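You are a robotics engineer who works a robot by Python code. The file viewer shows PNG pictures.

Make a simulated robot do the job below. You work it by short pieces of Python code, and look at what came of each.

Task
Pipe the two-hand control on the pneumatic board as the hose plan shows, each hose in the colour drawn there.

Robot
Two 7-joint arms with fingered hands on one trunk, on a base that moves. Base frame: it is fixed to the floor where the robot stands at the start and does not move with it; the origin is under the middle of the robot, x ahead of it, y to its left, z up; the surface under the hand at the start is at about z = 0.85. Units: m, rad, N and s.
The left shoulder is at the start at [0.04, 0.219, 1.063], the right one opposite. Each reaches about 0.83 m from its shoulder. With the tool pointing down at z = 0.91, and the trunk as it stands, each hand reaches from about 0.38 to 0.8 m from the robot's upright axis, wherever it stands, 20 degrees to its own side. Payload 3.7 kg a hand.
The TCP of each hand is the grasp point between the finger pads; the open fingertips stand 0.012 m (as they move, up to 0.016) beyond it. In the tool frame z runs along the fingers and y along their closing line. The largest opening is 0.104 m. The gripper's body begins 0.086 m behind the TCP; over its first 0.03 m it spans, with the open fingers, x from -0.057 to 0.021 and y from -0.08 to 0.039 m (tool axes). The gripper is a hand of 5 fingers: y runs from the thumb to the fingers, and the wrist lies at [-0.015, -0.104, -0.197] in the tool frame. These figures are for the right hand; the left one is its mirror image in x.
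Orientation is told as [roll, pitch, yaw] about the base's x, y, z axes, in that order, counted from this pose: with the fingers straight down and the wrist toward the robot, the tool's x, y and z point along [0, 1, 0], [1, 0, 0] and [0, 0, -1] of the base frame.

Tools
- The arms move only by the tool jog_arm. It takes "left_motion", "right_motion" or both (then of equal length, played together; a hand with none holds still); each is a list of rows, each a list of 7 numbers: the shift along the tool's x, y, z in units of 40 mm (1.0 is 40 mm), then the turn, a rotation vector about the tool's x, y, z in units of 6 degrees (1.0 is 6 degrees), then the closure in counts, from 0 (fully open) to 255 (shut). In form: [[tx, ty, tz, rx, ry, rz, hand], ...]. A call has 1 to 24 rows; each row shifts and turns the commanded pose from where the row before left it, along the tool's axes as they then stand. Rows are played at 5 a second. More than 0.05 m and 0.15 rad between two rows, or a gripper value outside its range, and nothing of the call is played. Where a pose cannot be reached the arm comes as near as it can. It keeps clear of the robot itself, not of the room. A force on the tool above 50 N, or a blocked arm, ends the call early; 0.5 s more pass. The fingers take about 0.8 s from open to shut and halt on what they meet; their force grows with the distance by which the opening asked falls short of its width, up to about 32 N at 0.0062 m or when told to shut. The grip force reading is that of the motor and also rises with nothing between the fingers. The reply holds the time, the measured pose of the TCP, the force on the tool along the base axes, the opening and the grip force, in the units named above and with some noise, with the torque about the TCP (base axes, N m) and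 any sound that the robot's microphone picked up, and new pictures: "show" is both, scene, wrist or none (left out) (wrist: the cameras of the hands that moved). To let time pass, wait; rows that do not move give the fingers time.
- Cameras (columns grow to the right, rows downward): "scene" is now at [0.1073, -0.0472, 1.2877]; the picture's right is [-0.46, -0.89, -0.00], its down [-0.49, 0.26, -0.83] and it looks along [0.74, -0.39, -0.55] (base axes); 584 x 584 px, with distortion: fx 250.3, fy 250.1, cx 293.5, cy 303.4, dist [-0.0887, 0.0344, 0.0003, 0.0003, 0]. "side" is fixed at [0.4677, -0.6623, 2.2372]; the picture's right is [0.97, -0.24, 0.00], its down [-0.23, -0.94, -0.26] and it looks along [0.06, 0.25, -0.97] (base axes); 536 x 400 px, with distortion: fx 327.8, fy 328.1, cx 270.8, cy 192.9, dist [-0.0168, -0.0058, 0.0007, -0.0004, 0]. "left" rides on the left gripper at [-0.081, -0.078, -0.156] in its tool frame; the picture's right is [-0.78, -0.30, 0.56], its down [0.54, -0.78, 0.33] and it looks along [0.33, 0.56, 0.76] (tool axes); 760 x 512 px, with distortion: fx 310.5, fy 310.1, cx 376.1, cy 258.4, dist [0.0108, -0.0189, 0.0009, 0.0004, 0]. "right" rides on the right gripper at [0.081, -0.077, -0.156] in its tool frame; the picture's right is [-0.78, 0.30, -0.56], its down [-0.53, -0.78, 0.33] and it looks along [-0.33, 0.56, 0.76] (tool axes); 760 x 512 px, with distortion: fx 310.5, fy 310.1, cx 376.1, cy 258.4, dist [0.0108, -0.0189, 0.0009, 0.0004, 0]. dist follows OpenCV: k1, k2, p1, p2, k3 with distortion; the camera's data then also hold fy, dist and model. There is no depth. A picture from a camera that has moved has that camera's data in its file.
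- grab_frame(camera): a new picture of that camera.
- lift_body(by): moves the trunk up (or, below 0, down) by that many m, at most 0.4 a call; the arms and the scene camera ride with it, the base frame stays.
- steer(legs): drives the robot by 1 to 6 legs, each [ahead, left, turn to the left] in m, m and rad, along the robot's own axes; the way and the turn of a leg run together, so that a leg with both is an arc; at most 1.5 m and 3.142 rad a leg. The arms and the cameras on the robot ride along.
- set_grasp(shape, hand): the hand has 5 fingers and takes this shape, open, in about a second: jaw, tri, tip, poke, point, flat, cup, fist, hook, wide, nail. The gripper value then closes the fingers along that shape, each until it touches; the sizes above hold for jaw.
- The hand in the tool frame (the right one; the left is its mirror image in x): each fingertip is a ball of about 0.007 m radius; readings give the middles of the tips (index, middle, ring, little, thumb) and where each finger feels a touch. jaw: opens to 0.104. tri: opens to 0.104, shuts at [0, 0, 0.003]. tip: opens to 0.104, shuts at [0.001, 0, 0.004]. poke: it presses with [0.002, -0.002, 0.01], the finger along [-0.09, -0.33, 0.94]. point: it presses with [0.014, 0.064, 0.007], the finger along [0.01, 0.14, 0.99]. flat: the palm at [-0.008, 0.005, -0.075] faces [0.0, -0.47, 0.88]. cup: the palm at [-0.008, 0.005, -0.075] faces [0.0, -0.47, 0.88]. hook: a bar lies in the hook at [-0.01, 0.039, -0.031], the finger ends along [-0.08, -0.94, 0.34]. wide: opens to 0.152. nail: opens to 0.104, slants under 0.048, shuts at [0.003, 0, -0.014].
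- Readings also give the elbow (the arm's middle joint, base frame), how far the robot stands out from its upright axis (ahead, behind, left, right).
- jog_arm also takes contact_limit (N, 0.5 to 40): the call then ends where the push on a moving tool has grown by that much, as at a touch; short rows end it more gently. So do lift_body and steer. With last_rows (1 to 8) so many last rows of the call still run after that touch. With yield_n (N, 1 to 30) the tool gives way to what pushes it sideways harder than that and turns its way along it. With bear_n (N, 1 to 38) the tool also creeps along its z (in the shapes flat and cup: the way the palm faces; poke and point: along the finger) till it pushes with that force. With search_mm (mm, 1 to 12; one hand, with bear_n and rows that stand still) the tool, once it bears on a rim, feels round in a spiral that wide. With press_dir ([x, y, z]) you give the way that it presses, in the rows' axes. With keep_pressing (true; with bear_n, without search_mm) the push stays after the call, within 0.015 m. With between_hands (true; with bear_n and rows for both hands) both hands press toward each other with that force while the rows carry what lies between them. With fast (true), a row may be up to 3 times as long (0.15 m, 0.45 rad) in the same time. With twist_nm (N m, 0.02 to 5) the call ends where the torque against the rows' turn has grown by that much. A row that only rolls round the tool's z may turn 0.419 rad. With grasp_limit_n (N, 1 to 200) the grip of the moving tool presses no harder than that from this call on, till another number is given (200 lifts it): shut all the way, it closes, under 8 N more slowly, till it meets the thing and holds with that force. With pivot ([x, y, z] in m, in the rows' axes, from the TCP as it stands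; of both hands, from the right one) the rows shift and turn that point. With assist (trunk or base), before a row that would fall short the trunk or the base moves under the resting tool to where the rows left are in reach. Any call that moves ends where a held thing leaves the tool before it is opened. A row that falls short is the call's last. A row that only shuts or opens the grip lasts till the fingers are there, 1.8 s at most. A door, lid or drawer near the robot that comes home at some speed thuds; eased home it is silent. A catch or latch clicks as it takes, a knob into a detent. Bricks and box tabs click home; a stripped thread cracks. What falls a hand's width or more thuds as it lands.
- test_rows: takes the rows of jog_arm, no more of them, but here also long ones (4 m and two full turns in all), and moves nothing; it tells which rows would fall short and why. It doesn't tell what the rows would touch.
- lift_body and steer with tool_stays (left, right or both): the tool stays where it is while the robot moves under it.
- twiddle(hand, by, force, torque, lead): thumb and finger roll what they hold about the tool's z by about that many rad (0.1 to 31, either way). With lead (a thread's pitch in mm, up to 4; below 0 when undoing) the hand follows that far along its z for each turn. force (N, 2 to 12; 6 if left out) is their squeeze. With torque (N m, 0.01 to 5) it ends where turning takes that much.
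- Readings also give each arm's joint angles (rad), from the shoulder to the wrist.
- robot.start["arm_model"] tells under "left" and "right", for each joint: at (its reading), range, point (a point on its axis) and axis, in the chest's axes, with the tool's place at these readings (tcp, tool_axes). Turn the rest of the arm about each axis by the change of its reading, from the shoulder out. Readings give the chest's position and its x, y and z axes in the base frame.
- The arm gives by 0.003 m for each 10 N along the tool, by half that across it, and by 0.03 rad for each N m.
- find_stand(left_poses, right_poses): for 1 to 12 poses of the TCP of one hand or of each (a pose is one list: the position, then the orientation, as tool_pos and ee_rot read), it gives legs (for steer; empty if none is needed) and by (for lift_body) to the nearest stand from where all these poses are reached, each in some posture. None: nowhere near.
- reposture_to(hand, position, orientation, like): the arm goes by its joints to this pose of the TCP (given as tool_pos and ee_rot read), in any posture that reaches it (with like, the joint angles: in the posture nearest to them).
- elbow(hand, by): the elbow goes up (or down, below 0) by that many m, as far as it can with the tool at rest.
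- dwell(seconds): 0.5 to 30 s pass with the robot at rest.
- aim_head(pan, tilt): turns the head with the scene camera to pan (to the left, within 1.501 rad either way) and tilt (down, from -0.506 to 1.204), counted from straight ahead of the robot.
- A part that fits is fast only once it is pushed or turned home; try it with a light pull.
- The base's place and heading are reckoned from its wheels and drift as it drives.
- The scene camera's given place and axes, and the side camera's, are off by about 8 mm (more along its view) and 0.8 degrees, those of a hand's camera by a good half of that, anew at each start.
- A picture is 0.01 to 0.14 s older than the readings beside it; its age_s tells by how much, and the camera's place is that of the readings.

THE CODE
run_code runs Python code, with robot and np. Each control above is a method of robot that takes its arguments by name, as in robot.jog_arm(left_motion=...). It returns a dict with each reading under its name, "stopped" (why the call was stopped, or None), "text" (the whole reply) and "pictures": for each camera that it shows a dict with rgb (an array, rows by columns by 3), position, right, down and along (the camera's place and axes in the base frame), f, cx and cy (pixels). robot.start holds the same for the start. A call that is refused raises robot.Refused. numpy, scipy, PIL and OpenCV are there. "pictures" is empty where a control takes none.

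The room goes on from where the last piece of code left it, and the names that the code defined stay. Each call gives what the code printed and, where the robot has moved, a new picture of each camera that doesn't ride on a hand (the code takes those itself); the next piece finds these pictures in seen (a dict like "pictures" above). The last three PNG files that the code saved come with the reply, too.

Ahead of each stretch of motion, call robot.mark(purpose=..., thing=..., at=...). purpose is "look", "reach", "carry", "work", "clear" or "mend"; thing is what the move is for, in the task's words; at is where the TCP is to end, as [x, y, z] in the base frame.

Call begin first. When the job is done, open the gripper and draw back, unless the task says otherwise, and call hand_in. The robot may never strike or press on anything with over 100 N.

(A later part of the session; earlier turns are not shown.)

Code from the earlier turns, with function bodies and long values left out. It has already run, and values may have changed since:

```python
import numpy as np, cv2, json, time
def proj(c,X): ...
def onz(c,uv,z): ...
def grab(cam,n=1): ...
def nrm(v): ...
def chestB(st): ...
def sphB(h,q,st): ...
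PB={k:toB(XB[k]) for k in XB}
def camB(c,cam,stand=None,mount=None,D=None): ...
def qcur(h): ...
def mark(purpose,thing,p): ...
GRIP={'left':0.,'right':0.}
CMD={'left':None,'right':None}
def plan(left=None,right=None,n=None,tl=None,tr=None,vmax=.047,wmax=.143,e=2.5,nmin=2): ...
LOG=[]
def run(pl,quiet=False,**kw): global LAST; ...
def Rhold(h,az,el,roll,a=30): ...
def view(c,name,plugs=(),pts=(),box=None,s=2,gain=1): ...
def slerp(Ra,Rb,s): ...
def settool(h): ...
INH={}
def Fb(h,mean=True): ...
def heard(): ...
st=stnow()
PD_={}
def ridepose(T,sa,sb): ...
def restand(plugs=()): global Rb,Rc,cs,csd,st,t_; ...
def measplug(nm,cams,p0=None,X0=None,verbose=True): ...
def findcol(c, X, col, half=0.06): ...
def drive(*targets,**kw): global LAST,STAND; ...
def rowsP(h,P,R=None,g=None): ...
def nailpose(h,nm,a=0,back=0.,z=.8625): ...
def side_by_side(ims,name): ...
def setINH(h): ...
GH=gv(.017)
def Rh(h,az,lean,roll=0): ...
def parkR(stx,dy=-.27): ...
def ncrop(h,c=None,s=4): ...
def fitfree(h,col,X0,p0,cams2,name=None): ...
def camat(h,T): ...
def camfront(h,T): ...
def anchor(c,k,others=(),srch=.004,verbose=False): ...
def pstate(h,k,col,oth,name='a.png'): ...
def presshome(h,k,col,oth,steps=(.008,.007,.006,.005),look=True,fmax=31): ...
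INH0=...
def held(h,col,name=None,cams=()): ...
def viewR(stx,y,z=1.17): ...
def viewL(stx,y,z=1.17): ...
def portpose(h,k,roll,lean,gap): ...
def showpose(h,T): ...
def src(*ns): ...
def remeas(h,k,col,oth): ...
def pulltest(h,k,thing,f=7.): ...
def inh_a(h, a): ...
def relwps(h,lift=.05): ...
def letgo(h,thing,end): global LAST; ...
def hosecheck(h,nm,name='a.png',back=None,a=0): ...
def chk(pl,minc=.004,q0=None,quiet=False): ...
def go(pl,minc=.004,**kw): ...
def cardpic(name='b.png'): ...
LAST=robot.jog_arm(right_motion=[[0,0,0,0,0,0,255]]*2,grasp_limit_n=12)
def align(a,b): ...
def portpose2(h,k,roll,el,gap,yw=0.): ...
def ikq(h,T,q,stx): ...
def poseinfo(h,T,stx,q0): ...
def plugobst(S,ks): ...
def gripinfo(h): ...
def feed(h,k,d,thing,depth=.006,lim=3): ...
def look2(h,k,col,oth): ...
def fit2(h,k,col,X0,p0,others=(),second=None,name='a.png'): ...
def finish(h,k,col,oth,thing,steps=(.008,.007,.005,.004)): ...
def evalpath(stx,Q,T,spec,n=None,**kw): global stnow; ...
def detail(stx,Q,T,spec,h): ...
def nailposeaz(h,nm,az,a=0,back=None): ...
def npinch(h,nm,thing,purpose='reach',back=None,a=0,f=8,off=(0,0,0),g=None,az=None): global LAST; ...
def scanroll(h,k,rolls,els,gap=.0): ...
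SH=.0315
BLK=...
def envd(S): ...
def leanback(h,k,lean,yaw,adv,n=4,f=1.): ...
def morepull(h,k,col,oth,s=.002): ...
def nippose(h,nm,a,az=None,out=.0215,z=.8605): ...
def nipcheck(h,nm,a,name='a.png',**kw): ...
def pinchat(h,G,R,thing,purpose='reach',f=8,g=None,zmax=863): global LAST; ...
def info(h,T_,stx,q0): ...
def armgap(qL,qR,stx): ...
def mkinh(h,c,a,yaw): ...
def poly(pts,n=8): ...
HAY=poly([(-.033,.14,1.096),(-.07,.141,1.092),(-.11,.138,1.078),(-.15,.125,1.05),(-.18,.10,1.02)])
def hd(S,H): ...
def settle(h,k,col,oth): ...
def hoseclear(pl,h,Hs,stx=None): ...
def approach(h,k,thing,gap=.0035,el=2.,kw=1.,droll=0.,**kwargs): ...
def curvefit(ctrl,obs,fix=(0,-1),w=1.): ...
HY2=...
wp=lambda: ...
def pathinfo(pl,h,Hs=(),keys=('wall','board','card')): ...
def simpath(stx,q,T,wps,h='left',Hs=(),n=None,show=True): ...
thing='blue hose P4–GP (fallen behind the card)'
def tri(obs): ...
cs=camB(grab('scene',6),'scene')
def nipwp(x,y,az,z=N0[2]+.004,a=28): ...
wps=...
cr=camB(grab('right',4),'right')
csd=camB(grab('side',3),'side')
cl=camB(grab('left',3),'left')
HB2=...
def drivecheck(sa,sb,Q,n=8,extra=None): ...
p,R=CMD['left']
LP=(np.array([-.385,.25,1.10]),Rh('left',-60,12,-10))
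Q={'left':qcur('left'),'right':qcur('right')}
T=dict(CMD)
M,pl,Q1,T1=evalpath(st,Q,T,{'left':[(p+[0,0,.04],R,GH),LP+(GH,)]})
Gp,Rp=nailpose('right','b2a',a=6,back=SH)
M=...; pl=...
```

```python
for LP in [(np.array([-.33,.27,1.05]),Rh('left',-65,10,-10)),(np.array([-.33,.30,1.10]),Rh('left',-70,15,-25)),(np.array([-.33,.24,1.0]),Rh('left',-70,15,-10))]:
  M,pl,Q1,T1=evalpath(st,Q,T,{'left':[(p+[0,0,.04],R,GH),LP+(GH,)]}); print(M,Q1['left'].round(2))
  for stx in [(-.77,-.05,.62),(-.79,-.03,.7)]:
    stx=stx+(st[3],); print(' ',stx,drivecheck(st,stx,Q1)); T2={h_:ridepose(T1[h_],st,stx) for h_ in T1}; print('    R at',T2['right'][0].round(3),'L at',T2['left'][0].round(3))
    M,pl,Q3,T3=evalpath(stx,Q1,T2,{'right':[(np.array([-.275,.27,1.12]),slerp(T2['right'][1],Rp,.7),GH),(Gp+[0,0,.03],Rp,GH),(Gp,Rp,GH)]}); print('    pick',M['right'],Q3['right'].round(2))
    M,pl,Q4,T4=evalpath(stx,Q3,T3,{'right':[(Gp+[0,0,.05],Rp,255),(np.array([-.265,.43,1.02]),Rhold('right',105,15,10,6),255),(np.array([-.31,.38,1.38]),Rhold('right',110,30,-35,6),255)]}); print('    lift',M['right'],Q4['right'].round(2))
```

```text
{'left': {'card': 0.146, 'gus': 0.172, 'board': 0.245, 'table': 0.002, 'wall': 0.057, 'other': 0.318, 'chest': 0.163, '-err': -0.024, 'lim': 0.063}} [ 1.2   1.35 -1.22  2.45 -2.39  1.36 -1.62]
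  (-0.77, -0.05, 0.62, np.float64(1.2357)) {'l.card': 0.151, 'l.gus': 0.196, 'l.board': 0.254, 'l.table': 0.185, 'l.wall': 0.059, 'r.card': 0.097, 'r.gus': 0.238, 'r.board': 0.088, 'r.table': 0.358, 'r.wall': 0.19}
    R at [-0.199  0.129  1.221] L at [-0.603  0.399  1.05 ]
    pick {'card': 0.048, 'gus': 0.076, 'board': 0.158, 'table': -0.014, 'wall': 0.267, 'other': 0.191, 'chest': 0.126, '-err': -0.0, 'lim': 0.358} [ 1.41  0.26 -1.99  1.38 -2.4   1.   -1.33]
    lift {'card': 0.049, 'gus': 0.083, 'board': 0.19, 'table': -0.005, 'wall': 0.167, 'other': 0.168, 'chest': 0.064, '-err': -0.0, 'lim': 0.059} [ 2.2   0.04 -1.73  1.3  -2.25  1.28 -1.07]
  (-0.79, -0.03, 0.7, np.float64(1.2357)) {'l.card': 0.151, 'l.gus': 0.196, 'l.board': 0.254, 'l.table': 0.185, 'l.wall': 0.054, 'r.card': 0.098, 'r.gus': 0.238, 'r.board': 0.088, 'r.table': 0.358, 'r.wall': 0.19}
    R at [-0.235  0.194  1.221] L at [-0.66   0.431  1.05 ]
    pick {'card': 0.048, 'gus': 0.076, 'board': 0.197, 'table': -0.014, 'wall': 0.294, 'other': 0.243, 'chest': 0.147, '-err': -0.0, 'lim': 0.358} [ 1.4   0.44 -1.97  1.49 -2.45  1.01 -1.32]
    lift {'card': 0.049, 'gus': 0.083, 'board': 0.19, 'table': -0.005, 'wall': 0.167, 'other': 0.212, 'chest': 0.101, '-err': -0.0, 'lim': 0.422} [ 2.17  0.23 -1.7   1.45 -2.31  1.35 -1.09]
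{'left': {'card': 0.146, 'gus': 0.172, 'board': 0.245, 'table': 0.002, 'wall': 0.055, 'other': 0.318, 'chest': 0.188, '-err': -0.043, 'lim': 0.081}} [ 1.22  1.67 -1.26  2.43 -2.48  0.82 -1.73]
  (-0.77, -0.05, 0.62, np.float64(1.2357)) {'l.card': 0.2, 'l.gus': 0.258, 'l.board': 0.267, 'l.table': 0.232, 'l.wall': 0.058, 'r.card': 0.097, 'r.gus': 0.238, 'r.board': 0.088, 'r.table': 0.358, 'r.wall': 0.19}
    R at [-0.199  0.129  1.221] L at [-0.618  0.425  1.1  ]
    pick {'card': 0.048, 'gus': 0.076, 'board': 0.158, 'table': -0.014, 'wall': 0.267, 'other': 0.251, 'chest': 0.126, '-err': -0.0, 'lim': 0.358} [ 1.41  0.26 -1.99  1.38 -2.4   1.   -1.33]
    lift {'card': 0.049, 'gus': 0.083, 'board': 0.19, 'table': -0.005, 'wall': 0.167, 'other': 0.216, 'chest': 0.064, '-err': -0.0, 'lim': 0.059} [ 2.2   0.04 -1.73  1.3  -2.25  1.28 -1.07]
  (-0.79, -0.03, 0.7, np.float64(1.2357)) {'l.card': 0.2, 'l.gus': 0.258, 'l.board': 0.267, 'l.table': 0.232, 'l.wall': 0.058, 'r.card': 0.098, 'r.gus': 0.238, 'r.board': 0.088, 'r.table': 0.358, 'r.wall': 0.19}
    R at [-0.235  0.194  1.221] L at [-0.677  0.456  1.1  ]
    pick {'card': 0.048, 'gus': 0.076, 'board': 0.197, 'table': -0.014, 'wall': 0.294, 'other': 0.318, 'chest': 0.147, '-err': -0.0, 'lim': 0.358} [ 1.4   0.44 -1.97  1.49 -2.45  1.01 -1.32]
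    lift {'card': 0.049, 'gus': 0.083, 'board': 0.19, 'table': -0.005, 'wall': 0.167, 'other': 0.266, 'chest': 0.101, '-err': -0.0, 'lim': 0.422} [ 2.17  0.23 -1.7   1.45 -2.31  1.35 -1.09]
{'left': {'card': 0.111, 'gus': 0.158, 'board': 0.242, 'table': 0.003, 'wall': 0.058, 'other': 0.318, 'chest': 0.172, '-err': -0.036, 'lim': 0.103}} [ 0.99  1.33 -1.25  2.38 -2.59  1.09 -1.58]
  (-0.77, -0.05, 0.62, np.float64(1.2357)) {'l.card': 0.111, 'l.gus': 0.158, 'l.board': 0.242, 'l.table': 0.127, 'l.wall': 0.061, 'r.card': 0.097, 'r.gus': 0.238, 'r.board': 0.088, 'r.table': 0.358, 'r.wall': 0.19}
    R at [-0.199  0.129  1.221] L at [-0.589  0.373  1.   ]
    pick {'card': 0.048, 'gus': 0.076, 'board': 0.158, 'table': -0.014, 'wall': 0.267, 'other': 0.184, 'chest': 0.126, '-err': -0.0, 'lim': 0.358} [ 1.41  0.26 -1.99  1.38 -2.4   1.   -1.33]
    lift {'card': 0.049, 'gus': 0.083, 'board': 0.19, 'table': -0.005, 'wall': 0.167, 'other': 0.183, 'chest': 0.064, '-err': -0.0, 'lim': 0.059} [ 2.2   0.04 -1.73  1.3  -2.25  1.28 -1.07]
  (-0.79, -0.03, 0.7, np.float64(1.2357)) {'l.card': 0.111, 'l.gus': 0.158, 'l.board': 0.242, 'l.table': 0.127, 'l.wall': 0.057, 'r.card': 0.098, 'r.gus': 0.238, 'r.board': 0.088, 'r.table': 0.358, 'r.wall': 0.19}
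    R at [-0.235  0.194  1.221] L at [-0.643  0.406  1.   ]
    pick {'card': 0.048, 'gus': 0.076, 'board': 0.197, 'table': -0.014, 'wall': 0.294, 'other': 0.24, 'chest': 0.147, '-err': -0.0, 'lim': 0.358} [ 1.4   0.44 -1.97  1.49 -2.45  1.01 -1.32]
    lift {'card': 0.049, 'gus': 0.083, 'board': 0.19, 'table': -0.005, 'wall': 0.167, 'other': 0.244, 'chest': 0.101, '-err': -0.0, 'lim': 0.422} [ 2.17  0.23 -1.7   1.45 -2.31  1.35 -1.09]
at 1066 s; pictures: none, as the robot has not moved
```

```python
LP=(np.array([-.24,.27,1.14]),Rh('left',-50,18,15)); spec={'left':[(p+[0,0,.035],R,GH),(np.array([-.27,.30,1.0]),slerp(R,LP[1],.5),GH),LP+(GH,)]}
M,pl,Q1,T1=evalpath(st,Q,T,spec); print(M,Q1['left'].round(2),hoseclear(pl,'left',[HY2,HAY]).min(0))
stx=(-.79,-.04,.68,st[3]); print(drivecheck(st,stx,Q1)); T2={h_:ridepose(T1[h_],st,stx) for h_ in T1}; print('    R at',T2['right'][0].round(3),'L at',T2['left'][0].round(3))
M,pl,Q3,T3=evalpath(stx,Q1,T2,{'right':[(np.array([-.275,.27,1.12]),slerp(T2['right'][1],Rp,.7),GH),(Gp+[0,0,.03],Rp,GH),(Gp,Rp,GH)]}); print('    pick',M['right'],Q3['right'].round(2))
M,pl,Q4,T4=evalpath(stx,Q3,T3,{'right':[(Gp+[0,0,.05],Rp,255),(np.array([-.265,.43,1.02]),Rhold('right',105,15,10,6),255),(np.array([-.31,.36,1.38]),Rhold('right',110,30,-35,6),255)]}); print('    lift',M['right'],Q4['right'].round(2))
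```

```text
{'left': {'card': 0.136, 'gus': 0.173, 'board': 0.195, 'table': 0.002, 'wall': 0.06, 'other': 0.318, 'chest': 0.212, '-err': -0.0, 'lim': 0.1}} [ 1.49  1.05 -1.11  1.92 -1.84  1.65 -1.61] [0.095 0.179]
{'l.card': 0.136, 'l.gus': 0.239, 'l.board': 0.196, 'l.table': 0.275, 'l.wall': 0.067, 'r.card': 0.097, 'r.gus': 0.238, 'r.board': 0.089, 'r.table': 0.358, 'r.wall': 0.19}
    R at [-0.23   0.173  1.221] L at [-0.576  0.468  1.14 ]
    pick {'card': 0.048, 'gus': 0.076, 'board': 0.189, 'table': -0.014, 'wall': 0.294, 'other': 0.203, 'chest': 0.14, '-err': -0.0, 'lim': 0.358} [ 1.4   0.38 -1.97  1.43 -2.43  1.   -1.34]
    lift {'card': 0.049, 'gus': 0.083, 'board': 0.19, 'table': -0.005, 'wall': 0.167, 'other': 0.13, 'chest': 0.089, '-err': -0.0, 'lim': 0.307} [ 2.19  0.23 -1.71  1.47 -2.29  1.34 -1.07]
at 1066 s; pictures: none, as the robot has not moved
```

```python
p,R=CMD['left']; mark('clear',thing,LP[0]); run(rowsP('left',[p+[0,0,-.003],p+[0,0,-.002]],g=[255,GH]),quiet=True); GRIP['left']=GH
go(plan(left=spec['left'],n=11),quiet=True)
mark('mend',thing+', stand for the right hand',T2['right'][0]); drive(stx[:3]); restand(); settool('left'); settool('right'); print(CMD['left'][0],CMD['right'][0])
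cr=camB(grab('right',4),'right'); print(findcol(cs,PB['b2a'],'b')); X,p_=measplug('b2a',[cs,csd]); view(cs,'a.png',box=(230,300,400,470),s=5,gain=1.3,plugs=[(X,p_)])
```

```text
rows 11
left card 0.136 gus 0.171 board 0.195 table -0.002 wall 0.059 other 0.318 chest 0.212 -err -0.000 lim 0.084
stand [-0.786 -0.041  0.684  1.236] None []
  stand fit n 17 shift [2.5 1.6 2. ] rms 0.11
  st [-0.783 -0.041  0.686  1.236]
[-0.57   0.471  1.142] [-0.222  0.176  1.223]
(array([-0.296,  0.283,  0.857]), array([-0.466,  0.885,  0.   ]))
b2a [-295.8  283.8  857. ] az 116.1 moved 1.6
at 1073 s; pictures: scene, side, a.png
```

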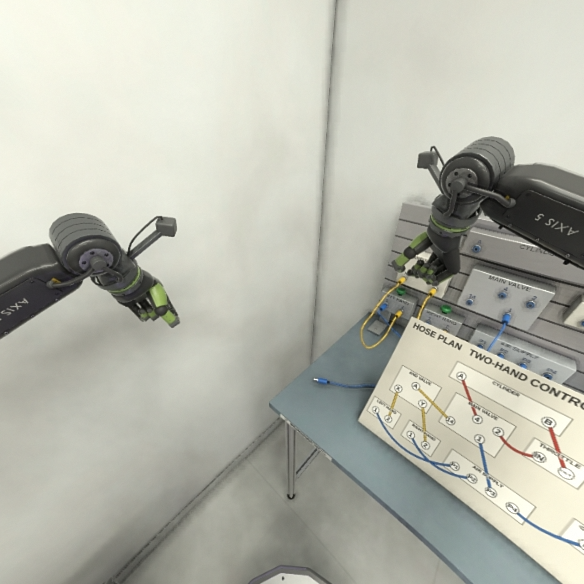

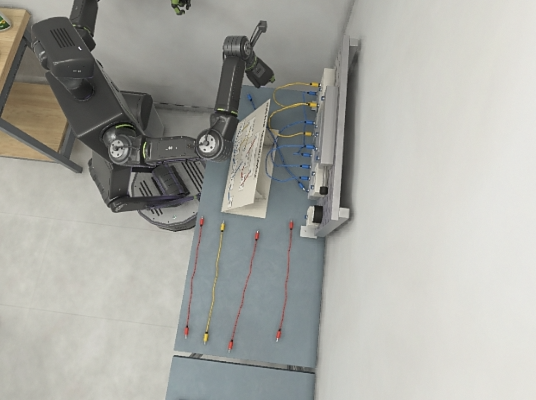

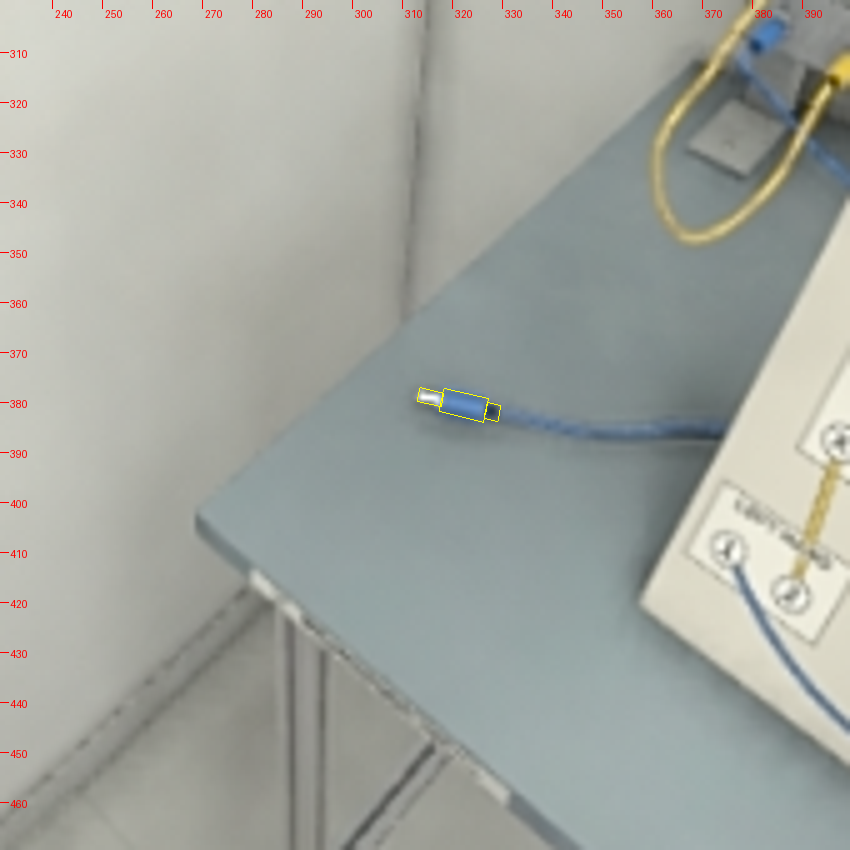

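```python
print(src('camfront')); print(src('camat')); print(BLK); sv=st; h='right'; k='P4'
for sx in [(-.70,-.15,0,sv[3]),(-.70,-.28,0,sv[3])]:
  st=sx
  for a in (6,10,14):
    INH['right']=inh_a('right',a)
    for ro in (15,25,35):
        Tp=portpose2(h,k,ro,3,-.013); q,S,d=poseinfo(h,Tp,st,[1.45,.2,-1.55,1.1,-1.95,1.5,-.6]); q,S,d=poseinfo(h,Tp,st,q); print(sx[1],a,ro,'cam',camfront(h,Tp).round(3),'card %.3f board %.3f err %.3f lim %.2f'%(d['card'],d['board'],d['err'],d['lim']))
st=sv
```

```text
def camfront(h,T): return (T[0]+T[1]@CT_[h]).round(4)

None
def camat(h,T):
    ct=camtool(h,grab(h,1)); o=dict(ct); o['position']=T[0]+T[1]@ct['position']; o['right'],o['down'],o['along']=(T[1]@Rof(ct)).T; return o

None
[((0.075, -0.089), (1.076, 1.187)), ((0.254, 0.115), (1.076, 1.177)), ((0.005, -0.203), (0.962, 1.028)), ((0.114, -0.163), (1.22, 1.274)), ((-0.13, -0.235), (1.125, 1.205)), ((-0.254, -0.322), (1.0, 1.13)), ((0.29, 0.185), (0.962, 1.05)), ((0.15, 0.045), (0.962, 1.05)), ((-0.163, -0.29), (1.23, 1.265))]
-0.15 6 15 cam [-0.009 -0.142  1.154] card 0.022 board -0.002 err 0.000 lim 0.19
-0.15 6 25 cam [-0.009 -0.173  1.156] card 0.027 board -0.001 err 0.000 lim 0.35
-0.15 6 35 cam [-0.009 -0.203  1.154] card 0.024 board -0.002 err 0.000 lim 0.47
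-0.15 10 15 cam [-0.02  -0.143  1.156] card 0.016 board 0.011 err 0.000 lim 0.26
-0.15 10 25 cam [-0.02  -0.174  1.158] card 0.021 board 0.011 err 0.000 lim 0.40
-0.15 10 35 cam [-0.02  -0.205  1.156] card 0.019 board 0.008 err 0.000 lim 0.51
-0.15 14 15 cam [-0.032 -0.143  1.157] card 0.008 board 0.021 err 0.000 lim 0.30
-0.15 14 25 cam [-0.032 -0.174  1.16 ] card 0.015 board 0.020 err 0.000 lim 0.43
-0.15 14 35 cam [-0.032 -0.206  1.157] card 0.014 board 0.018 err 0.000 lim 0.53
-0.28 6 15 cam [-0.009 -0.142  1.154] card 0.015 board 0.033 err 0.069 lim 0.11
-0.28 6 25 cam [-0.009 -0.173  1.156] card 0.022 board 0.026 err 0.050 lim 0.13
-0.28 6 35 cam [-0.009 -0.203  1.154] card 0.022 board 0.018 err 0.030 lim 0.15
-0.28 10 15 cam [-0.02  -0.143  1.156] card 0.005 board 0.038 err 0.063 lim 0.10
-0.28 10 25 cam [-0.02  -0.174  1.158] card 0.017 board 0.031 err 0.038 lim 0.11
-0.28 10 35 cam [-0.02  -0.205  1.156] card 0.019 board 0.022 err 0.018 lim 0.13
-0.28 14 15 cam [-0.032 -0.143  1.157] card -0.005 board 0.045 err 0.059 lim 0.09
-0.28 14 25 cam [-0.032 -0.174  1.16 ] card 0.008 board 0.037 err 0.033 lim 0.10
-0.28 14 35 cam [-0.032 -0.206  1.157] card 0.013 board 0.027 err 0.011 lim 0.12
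at 1073 s; pictures: none, as the robot has not moved
```

```python
h='right'; Gp,Rp=nailpose(h,'b2a',a=8,back=SH); thing='blue hose P4–GP'
pl=plan(right=[(np.array([-.27,.265,1.13]),slerp(CMD[h][1],Rp,.65),GH),(Gp+[0,0,.10],Rp,GH),(Gp+[0,0,.022],Rp,GH)],n=15); print(hoseclear(pl,h,[HY2,HAY]).min(0)); mark('reach',thing,Gp+[0,0,.022]); go(pl,quiet=True); hosecheck(h,'b2a',a=8)
```

```text
[0.048 0.11 ]
rows 15
right card 0.048 gus 0.086 board 0.182 table 0.008 wall 0.286 other 0.214 chest 0.146 -err -0.000 lim 0.358
b2a [-295.2  284.3  857. ] az 119.1 moved 0.9
  to go [  1.8   2.7 -23.2] turn 2.7
at 1077 s; pictures: scene, side, a.png
```

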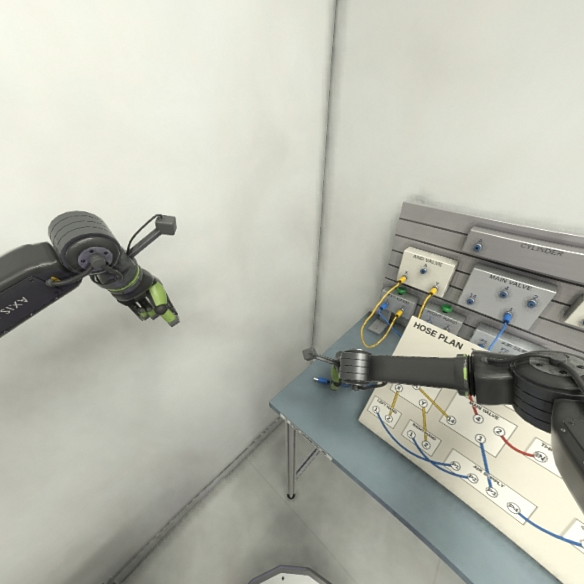

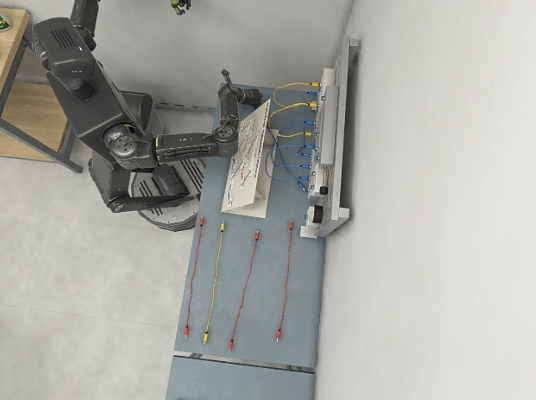

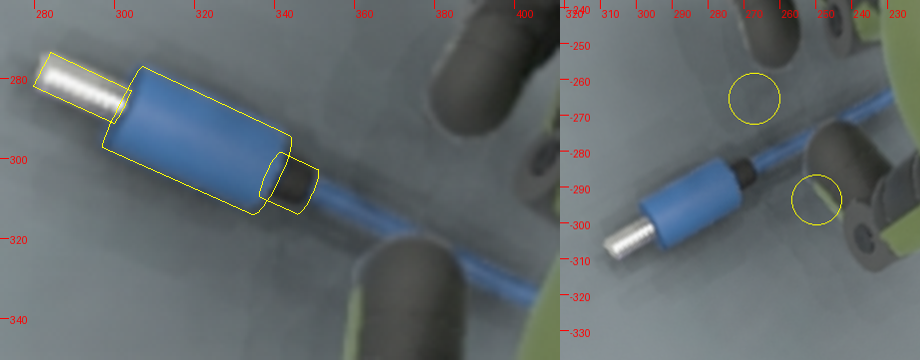

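```python
npinch(h,'b2a',thing,a=8,back=.032); gripinfo(h); p,R=CMD[h]; mark('carry',thing,p+[0,.01,.05])
run(rowsP(h,[p+[0,0,.006],p+[0,.001,.014],p+[0,.003,.024],p+[0,.006,.036],p+[0,.01,.05]]),quiet=True); held(h,'b','a.png'); gripinfo(h)
```

```text
down: [858. 860.] [-0.5 -0.1  0.4] stopped  shut: [858.3 857.6] [0.2 0.1 2.9] gf 1.8
   sep 17.4 gf 1.8 touch [[0.0025, 0.004, -0.0075], None, None, None, [-0.0007, -0.0101, -0.0075]]
  plug in tool [29.9  1.2  0.5] a 5.4 yaw -2.3 boot end - pads [6.  3.8 9.4] [104]
   sep 12.4 gf 3.5 touch None
at 1084 s; pictures: scene, side, a.png
```

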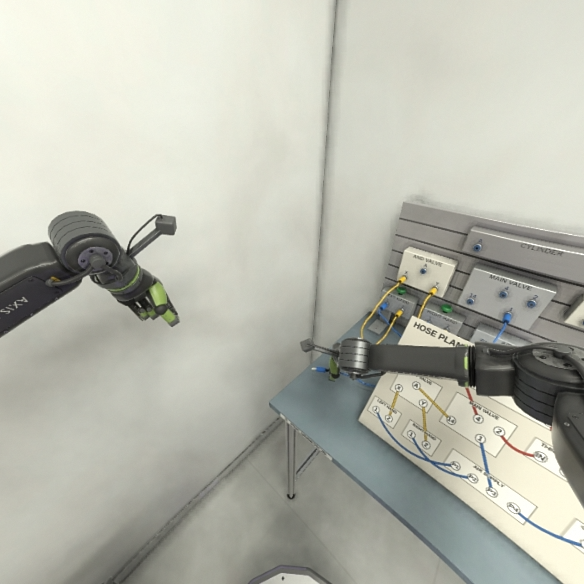

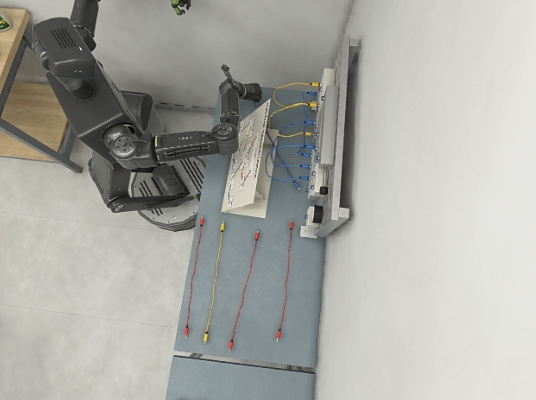

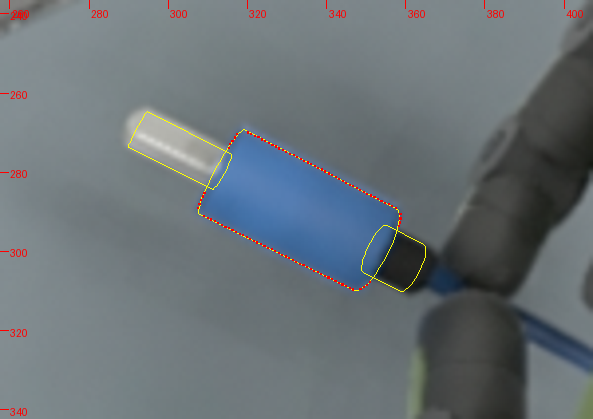

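```python
cs=camB(grab('scene',5),'scene'); cl=camB(grab('left',5),'left'); print(proj(cl,CMD[h][0])); held(h,'b','a.png',cams=[cs]); print(LAST['right_fingertips'])
for r_ in LOG[-400:]:
    pass
print([(round(r_['t']),round((r_['right_fingertips'][0][1]-r_['right_fingertips'][4][1])*1000,1),r_['right_gripper_force']) for r_ in LOG[-260:] if r_['right_gripper_force']>0 and r_['right_shape']=='nail'])
```

```text
[[717.688 308.926]]
  plug in tool [29.9  1.1  0.3] a 5.3 yaw -2.3 boot end - pads [6.1 3.8 9.2] [102, 12]
[[0.0052, 0.0018, -0.0131], [-0.0083, -0.0031, -0.0553], [-0.0251, -0.0055, -0.0627], [-0.0363, -0.0074, -0.0684], [0.0035, -0.0106, -0.0157]]
[(722, 26.1, 0.1), (728, 14.4, 8.0), (730, 14.4, 8.0), (733, 14.4, 8.2), (738, 26.4, 0.1), (740, 13.5, 7.4), (742, 14.8, 3.7), (743, 13.9, 6.0), (748, 13.9, 5.2), (750, 13.9, 5.0), (752, 14.7, 10.6), (753, 13.9, 12.2), (755, 20.8, 0.1), (756, 11.6, 23.8), (757, 8.6, 24.1), (758, 7.4, 23.8), (760, 9.1, 21.7), (767, 32.3, 0.1), (771, 32.3, 0.1), (773, 32.3, 0.1), (775, 32.3, 0.2), (783, 32.3, 0.1), (786, 32.3, 0.1), (790, 32.3, 0.1), (792, 32.3, 0.1), (805, 33.1, 0.1), (807, 14.4, 8.2), (809, 13.6, 7.9), (812, 13.6, 8.0), (818, 13.6, 8.6), (820, 13.6, 7.4), (822, 13.6, 8.1), (824, 13.6, 7.7), (829, 13.8, 7.9), (861, 13.8, 7.9), (865, 13.0, 8.2), (866, 13.0, 8.3), (868, 14.2, 7.9), (870, 8.6, 24.7), (870, 9.2, 24.0), (871, 9.2, 23.4), (873, 12.1, 2.0), (874, 12.1, 2.2), (875, 12.1, 4.8), (877, 20.0, 0.1), (879, 9.5, 24.3), (880, 9.5, 23.8), (881, 9.5, 24.2), (882, 9.5, 24.1), (883, 32.3, 0.1), (888, 32.3, 0.1), (893, 32.3, 0.1), (895, 32.3, 0.1), (896, 32.3, 0.1), (898, 32.3, 0.1), (906, 32.3, 0.1), (910, 32.3, 0.1), (912, 32.3, 0.1), (914, 21.8, 10.1), (917, 20.7, 4.1), (920, 15.1, 4.8), (921, 32.8, 0.2), (931, 16.3,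 6.9), (933, 16.9, 4.1), (936, 16.5, 4.4), (946, 11.5, 7.8), (948, 12.1, 3.8), (950, 13.6, 4.1), (956, 13.6, 3.5), (958, 13.6, 3.3), (960, 13.6, 3.3), (962, 13.6, 3.8), (967, 13.6, 3.7), (985, 14.0, 3.3), (989, 14.0, 3.7), (990, 14.0, 4.2), (993, 14.0, 4.0), (996, 14.0, 4.1), (998, 14.0, 3.9), (1000, 14.0, 4.0), (1002, 14.0, 3.7), (1007, 13.4, 3.5), (1010, 13.3, 5.8), (1010, 13.3, 5.7), (1013, 11.8, 9.1), (1014, 8.4, 23.9), (1015, 7.2, 24.4), (1016, 6.7, 24.0), (1017, 5.9, 24.0), (1019, 33.6, 0.1), (1024, 33.0, 0.2), (1030, 33.0, 0.1), (1032, 33.0, 0.2), (1033, 33.0, 0.1), (1036, 33.0, 0.2), (1040, 33.0, 0.1), (1045, 33.0, 0.1), (1047, 33.0, 0.1), (1054, 33.0, 0.1), (1057, 33.0, 0.1), (1060, 33.0, 0.1), (1066, 33.0, 0.1), (1070, 33.0, 0.1), (1073, 33.0, 0.1), (1081, 17.4, 1.8), (1084, 12.4, 3.5)]
at 1084 s; pictures: a.png
```

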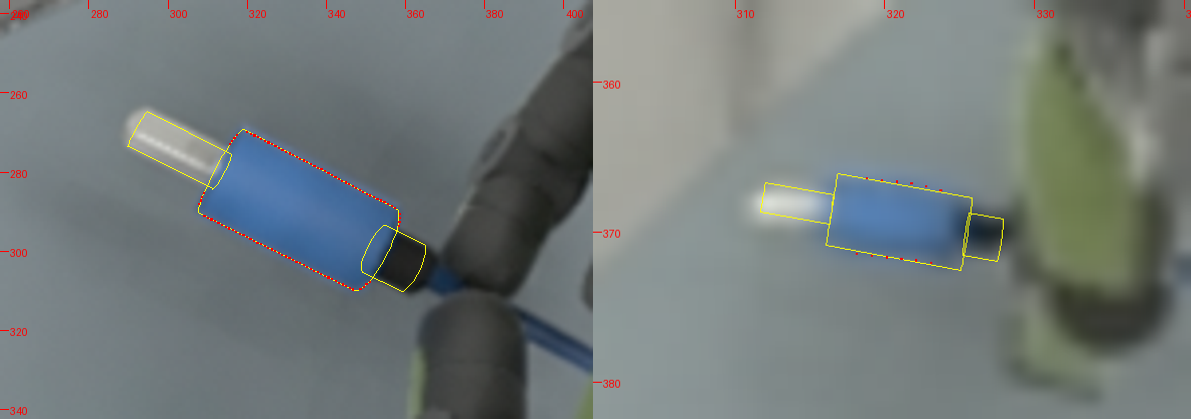

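```python
print(INH0['right'],inh_a('right',8))
W1=(np.array([-.262,.435,1.03]),Rhold('right',105,15,10,8),255); pl=plan(right=[(np.array([-.275,.35,.935]),slerp(CMD[h][1],W1[1],.4),255),W1],n=10); mark('carry',thing,W1[0]); go(pl,quiet=True); gripinfo(h); print(Fb(h),heard())
cs=camB(grab('scene',4),'scene'); csd=camB(grab('side',4),'side'); side_by_side([view(cs,None,box=(260,250,440,430),s=4,gain=1.3),view(csd,None,box=(200,40,340,200),s=4.5,gain=1.3)],'a.png')
```

```text
(array([ 0.033, -0.001, -0.007]), array([0.99 , 0.   , 0.139])) (array([ 0.032, -0.001, -0.003]), array([0.961, 0.   , 0.276]))
rows 10
right card 0.068 gus 0.108 board 0.187 table 0.033 wall 0.168 other 0.210 chest 0.094 -err -0.000 lim 0.351
   sep 12.4 gf 3.0 touch None
[ 0.6  0.6 -0.4] []
at 1087 s; pictures: scene, side, a.png
```

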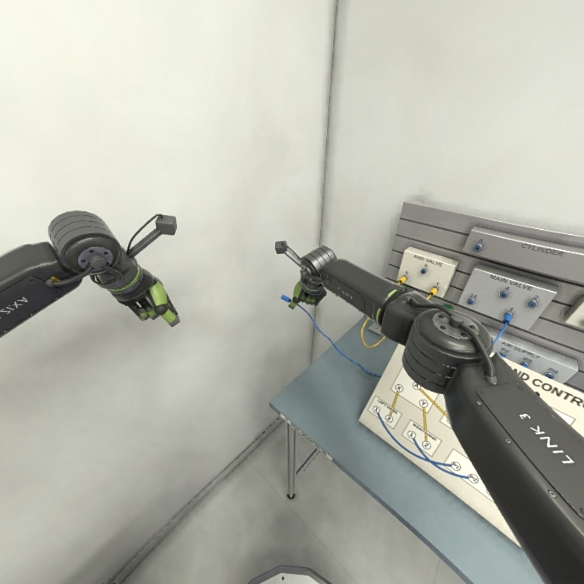

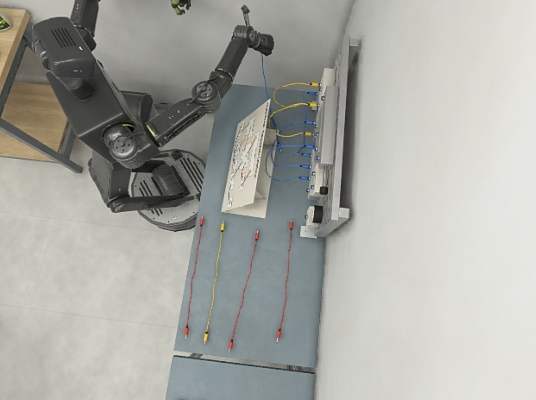

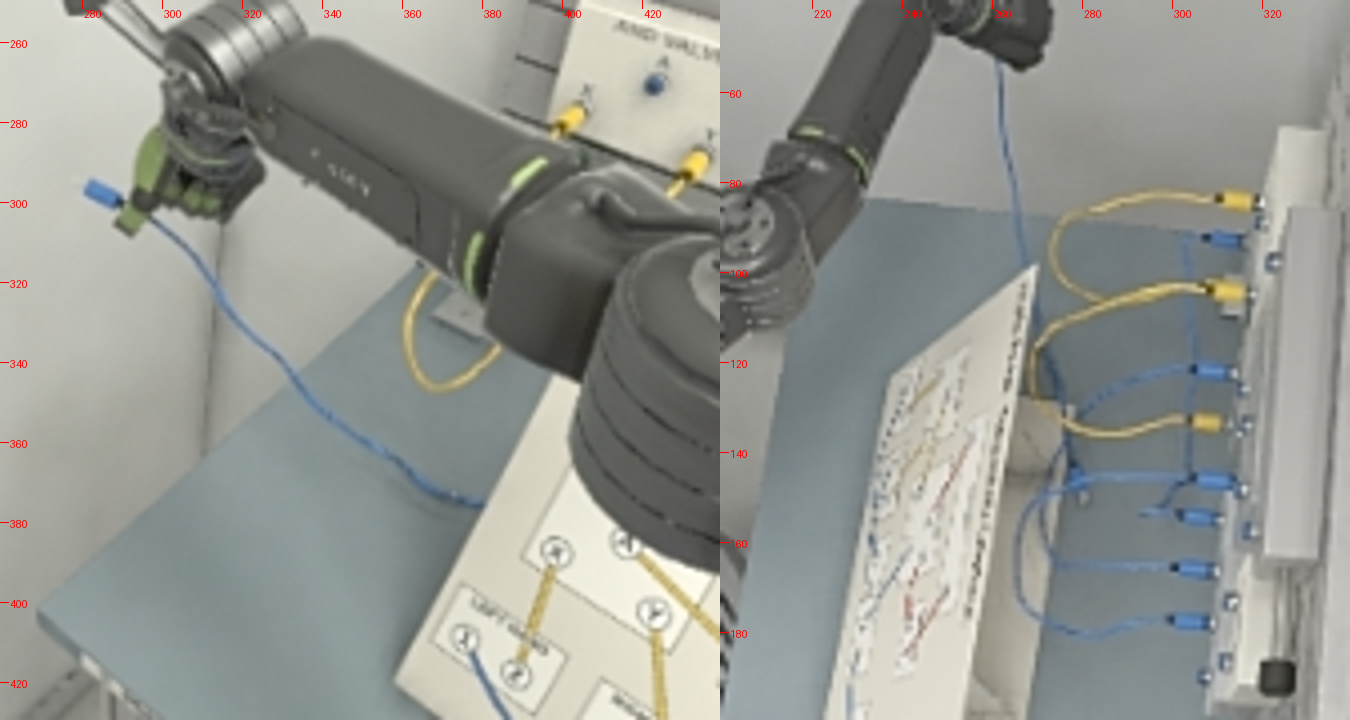

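```python
W2=(np.array([-.30,.385,1.39]),Rhold('right',108,35,-35,8),255); pl=plan(right=[(np.array([-.27,.435,1.20]),slerp(CMD[h][1],W2[1],.5),255),W2],n=14); mark('carry',thing,W2[0]); go(pl,quiet=True); gripinfo(h); print(Fb(h),heard(),qcur(h))
cs=camB(grab('scene',4),'scene'); csd=camB(grab('side',4),'side'); cl=camB(grab('left',4),'left'); side_by_side([view(cs,None,box=(220,130,440,430),s=2.4,gain=1.3),view(csd,None,box=(200,0,340,160),s=4.5,gain=1.3)],'a.png'); view(cl,'b.png',s=1.4,gain=1.2)
```

```text
rows 14
right card 0.159 gus 0.219 board 0.215 table 0.196 wall 0.170 other 0.132 chest 0.095 -err -0.000 lim 0.365
   sep 12.4 gf 3.2 touch None
[ 0.7 -0.   0.4] [] [ 2.149  0.188 -1.669  1.391 -2.368  1.333 -0.995]
at 1097 s; pictures: scene, side, a.png, b.png
```

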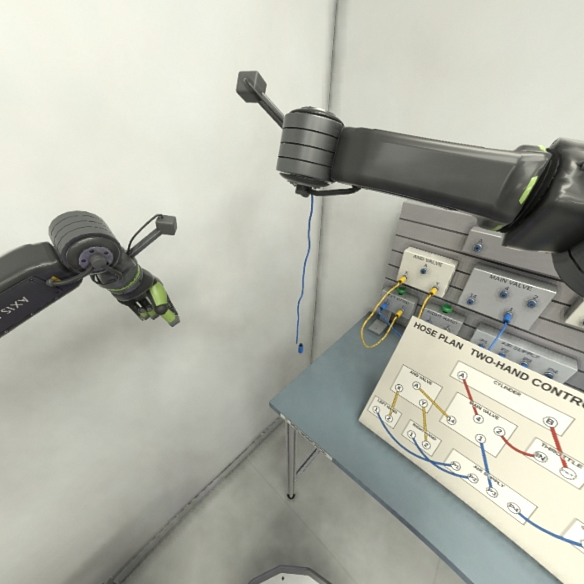

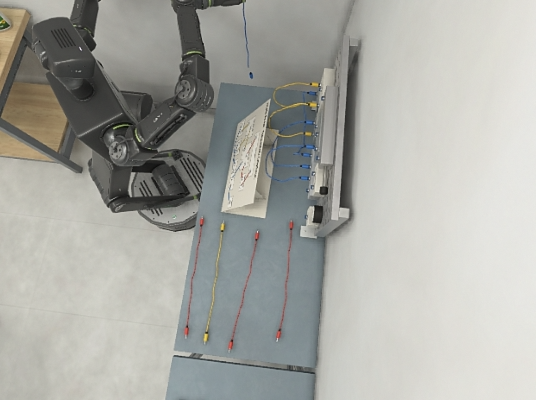

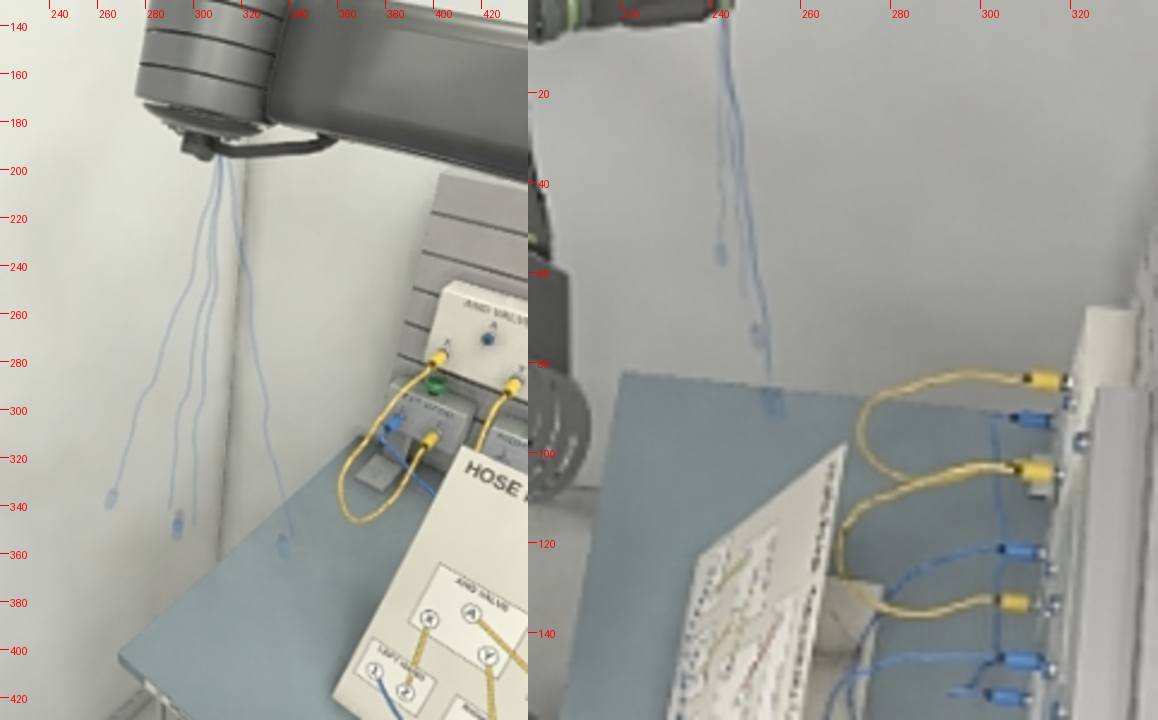

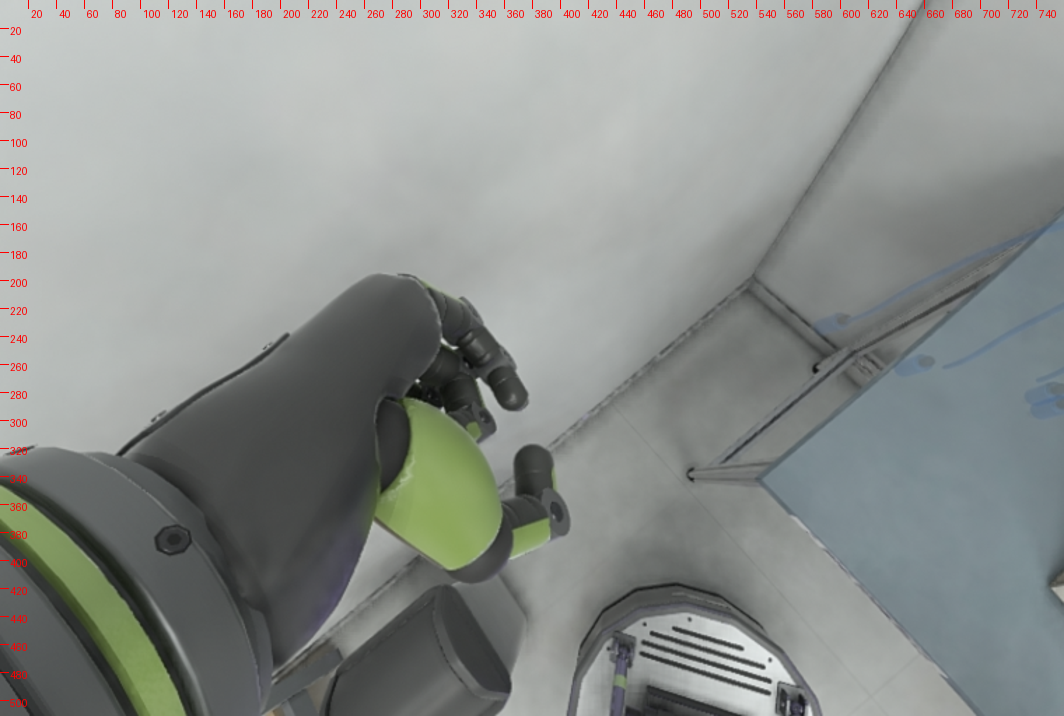

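```python
s1=camB(seen['scene'],'scene'); s2=camB(seen['side'],'side'); print(tri([(s1,(301,349)),(s2,(251,75))]))
Q={'left':qcur('left'),'right':qcur('right')}; T=dict(CMD); print(T['left'][0],T['right'][0]); t0,R0_=chestB(st); print('robot frame',R0_.T@(T['right'][0]-t0),R0_.T@(T['left'][0]-t0)); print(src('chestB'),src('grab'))
```

```text
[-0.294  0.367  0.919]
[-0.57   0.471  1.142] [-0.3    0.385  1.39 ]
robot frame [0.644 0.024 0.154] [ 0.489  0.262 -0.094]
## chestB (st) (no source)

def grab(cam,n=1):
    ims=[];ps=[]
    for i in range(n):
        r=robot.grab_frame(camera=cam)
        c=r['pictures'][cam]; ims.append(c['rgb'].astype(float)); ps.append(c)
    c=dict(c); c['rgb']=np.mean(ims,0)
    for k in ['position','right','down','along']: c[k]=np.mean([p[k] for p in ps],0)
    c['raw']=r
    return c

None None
at 1097 s; pictures: none, as the robot has not moved
```

```python
SP4=(-.70,-.14,.0,st[3]); hdg=np.degrees(st[2])
def RF(v,stx): t0,R0_=chestB(stx); w=R0_@np.array([v[0],v[1],0])+t0; w[2]=v[2]; return w
for az,el,ro,v in [(70,35,-35,(.39,-.10,1.47)),(70,45,-50,(.39,-.10,1.47)),(45,45,-30,(.39,-.10,1.47)),(90,35,-50,(.39,-.12,1.47)),(20,50,0,(.39,-.10,1.47))]:
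    W3=(RF(v,st),Rhold('right',az+hdg,el,ro,8),255)
    M,pl,Q1,T1=evalpath(st,Q,T,{'right':[(np.array([-.385,.27,1.44]),slerp(T['right'][1],W3[1],.5),255),W3]}); print((az,el,ro),M['right'],Q1['right'].round(2))
    T2={h_:ridepose(T1[h_],st,SP4) for h_ in T1}
    M,pl,Q3,T3=evalpath(SP4,Q1,T2,{'right':[(np.array([-.30,-.40,1.46]),slerp(T2['right'][1],Rhold('right',70,35,-30,8),.5),255),(np.array([-.125,-.60,1.40]),Rhold('right',70,35,-30,8),255)]}); print('    out',M['right'],Q3['right'].round(2))
print(drivecheck(st,SP4,Q1),T2['left'][0],T2['right'][0])
```

```text
(70, 35, -35) {'card': 0.298, 'gus': 0.347, 'board': 0.332, 'table': 0.361, 'wall': 0.23, 'other': 0.167, 'chest': 0.021, '-err': -0.0, 'lim': 0.243} [ 2.51  0.68 -1.35  2.12 -1.91  1.76 -1.01]
    out {'card': 0.36, 'gus': 0.406, 'board': 0.308, 'table': 0.381, 'wall': 0.219, 'other': 0.318, 'chest': 0.027, '-err': -0.0, 'lim': 0.253} [ 2.11  1.29 -1.46  1.44 -1.75  0.91 -2.16]
(70, 45, -50) {'card': 0.298, 'gus': 0.347, 'board': 0.332, 'table': 0.361, 'wall': 0.23, 'other': 0.166, 'chest': -0.003, '-err': -0.0, 'lim': 0.05} [ 2.51  0.58 -1.43  2.26 -2.16  1.96 -0.69]
    out {'card': 0.359, 'gus': 0.406, 'board': 0.308, 'table': 0.381, 'wall': 0.219, 'other': 0.298, 'chest': 0.003, '-err': -0.0, 'lim': 0.072} [ 2.15  1.29 -1.52  1.44 -1.74  0.9  -2.16]
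(45, 45, -30) {'card': 0.299, 'gus': 0.347, 'board': 0.332, 'table': 0.361, 'wall': 0.23, 'other': 0.165, 'chest': -0.007, '-err': -0.0, 'lim': 0.042} [ 2.7   0.46 -1.59  2.02 -1.81  1.97 -0.56]
    out {'card': 0.36, 'gus': 0.406, 'board': 0.308, 'table': 0.381, 'wall': 0.219, 'other': 0.303, 'chest': -0.004, '-err': -0.0, 'lim': 0.056} [ 2.32  1.29 -1.74  1.44 -1.69  0.85 -2.15]
(90, 35, -50) {'card': 0.275, 'gus': 0.336, 'board': 0.331, 'table': 0.361, 'wall': 0.229, 'other': 0.167, 'chest': 0.058, '-err': -0.0, 'lim': 0.197} [ 2.47  0.94 -1.38  2.32 -2.1   1.44 -1.1 ]
    out {'card': 0.36, 'gus': 0.406, 'board': 0.308, 'table': 0.381, 'wall': 0.219, 'other': 0.318, 'chest': 0.069, '-err': -0.0, 'lim': 0.198} [ 2.18  1.29 -1.55  1.44 -1.73  0.89 -2.16]
(20, 50, 0) {'card': 0.298, 'gus': 0.347, 'board': 0.332, 'table': 0.361, 'wall': 0.23, 'other': 0.165, 'chest': 0.014, '-err': -0.0, 'lim': 0.027} [ 2.64  0.48 -1.49  1.89 -1.64  1.97 -0.37]
    out {'card': 0.364, 'gus': 0.406, 'board': 0.308, 'table': 0.381, 'wall': 0.219, 'other': 0.318, 'chest': 0.017, '-err': -0.0, 'lim': 0.044} [ 2.24  1.29 -1.64  1.44 -1.71  0.87 -2.15]
{'l.card': 0.025, 'l.gus': 0.167, 'l.board': 0.159, 'l.table': 0.28, 'l.wall': 0.077, 'r.card': 0.356, 'r.gus': 0.353, 'r.board': 0.364, 'r.table': 0.361, 'r.wall': 0.409} [-0.211  0.122  1.142] [-0.31 -0.24  1.47]
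at 1097 s; pictures: none, as the robot has not moved
```

```python
SM=(-.80,-.12,.15,st[3])
for az,el,ro,v in [(80,35,-40,(.43,-.20,1.50)),(70,35,-30,(.43,-.20,1.50))]:
    W3=(RF(v,st),Rhold('right',az+hdg,el,ro,8),255); LP2=(T['left'][0]+[0,-.02,.055],T['left'][1],GH)
    spec={'right':[(np.array([-.365,.23,1.47]),slerp(T['right'][1],W3[1],.5),255),W3],'left':[LP2]}
    M,pl,Q1,T1=evalpath(st,Q,T,spec); print((az,el,ro),M,Q1['right'].round(2),W3[0].round(3))
    print(drivecheck(st,SM,Q1),drivecheck(SM,SP4,Q1))
    for s in np.linspace(0,1,5): print('    ',RF(v,tuple(np.array(st)*(1-s)+np.array(SM)*s)).round(3),RF(v,tuple(np.array(SM)*(1-s)+np.array(SP4)*s)).round(3))
```

```text
(80, 35, -40) {'left': {'card': 0.468, 'gus': 0.487, 'board': 0.582, 'table': 0.329, 'wall': 0.078, 'other': 0.169, 'chest': 0.206, '-err': -0.0, 'lim': 0.221}, 'right': {'card': 0.259, 'gus': 0.328, 'board': 0.331, 'table': 0.361, 'wall': 0.231, 'other': 0.169, 'chest': 0.092, '-err': -0.0, 'lim': 0.468}} [ 2.45  1.03 -1.37  2.05 -1.94  1.4  -1.42] [-0.323  0.076  1.5  ]
{'l.card': 0.193, 'l.gus': 0.25, 'l.board': 0.324, 'l.table': 0.332, 'l.wall': 0.088, 'r.card': 0.259, 'r.gus': 0.328, 'r.board': 0.331, 'r.table': 0.361, 'r.wall': 0.393} {'l.card': 0.076, 'l.gus': 0.215, 'l.board': 0.19, 'l.table': 0.332, 'l.wall': 0.176, 'r.card': 0.383, 'r.gus': 0.406, 'r.board': 0.357, 'r.table': 0.381, 'r.wall': 0.364}
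     [-0.323  0.076  1.5  ] [-0.345 -0.253  1.5  ]
     [-0.316 -0.006  1.5  ] [-0.325 -0.275  1.5  ]
     [-0.317 -0.089  1.5  ] [-0.306 -0.297  1.5  ]
     [-0.327 -0.172  1.5  ] [-0.288 -0.319  1.5  ]
     [-0.345 -0.253  1.5  ] [-0.27 -0.34  1.5 ]
(70, 35, -30) {'left': {'card': 0.468, 'gus': 0.487, 'board': 0.582, 'table': 0.329, 'wall': 0.078, 'other': 0.169, 'chest': 0.206, '-err': -0.0, 'lim': 0.221}, 'right': {'card': 0.276, 'gus': 0.336, 'board': 0.331, 'table': 0.361, 'wall': 0.231, 'other': 0.169, 'chest': 0.093, '-err': -0.0, 'lim': 0.421}} [ 2.47  0.94 -1.35  1.94 -1.85  1.56 -1.4 ] [-0.323  0.076  1.5  ]
{'l.card': 0.193, 'l.gus': 0.25, 'l.board': 0.324, 'l.table': 0.332, 'l.wall': 0.088, 'r.card': 0.276, 'r.gus': 0.336, 'r.board': 0.338, 'r.table': 0.361, 'r.wall': 0.396} {'l.card': 0.076, 'l.gus': 0.215, 'l.board': 0.19, 'l.table': 0.332, 'l.wall': 0.176, 'r.card': 0.384, 'r.gus': 0.406, 'r.board': 0.355, 'r.table': 0.381, 'r.wall': 0.364}
     [-0.323  0.076  1.5  ] [-0.345 -0.253  1.5  ]
     [-0.316 -0.006  1.5  ] [-0.325 -0.275  1.5  ]
     [-0.317 -0.089  1.5  ] [-0.306 -0.297  1.5  ]
     [-0.327 -0.172  1.5  ] [-0.288 -0.319  1.5  ]
     [-0.345 -0.253  1.5  ] [-0.27 -0.34  1.5 ]
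at 1097 s; pictures: none, as the robot has not moved
```

```python
mark('carry',thing,[-.27,-.34,1.5]); go(plan(**spec,n=16),quiet=True); gripinfo('right')
drive(SM[:3],SP4[:3]); restand(); settool('left'); settool('right'); gripinfo('right'); print(CMD['right'][0],CMD['left'][0],LAST['t'])
cs=camB(grab('scene',3),'scene'); view(cs,'a.png',s=1.6,gain=1.1)
```

```text
rows 16
left card 0.468 gus 0.487 board 0.581 table 0.328 wall 0.077 other 0.166 chest 0.206 -err -0.000 lim 0.214
right card 0.274 gus 0.334 board 0.328 table 0.358 wall 0.228 other 0.166 chest 0.092 -err -0.000 lim 0.419
   sep 12.8 gf 4.1 touch None
stand [-0.695 -0.139  0.     1.233] None []
  stand fit n 23 shift [-2.5 -1.8 -3.7] rms 0.08
  st [-0.698 -0.138 -0.003  1.233]
   sep 12.2 gf 3.5 touch None
[-0.27  -0.341  1.5  ] [-0.223  0.107  1.199] 1105.5
at 1111 s; pictures: scene, side, a.png
```

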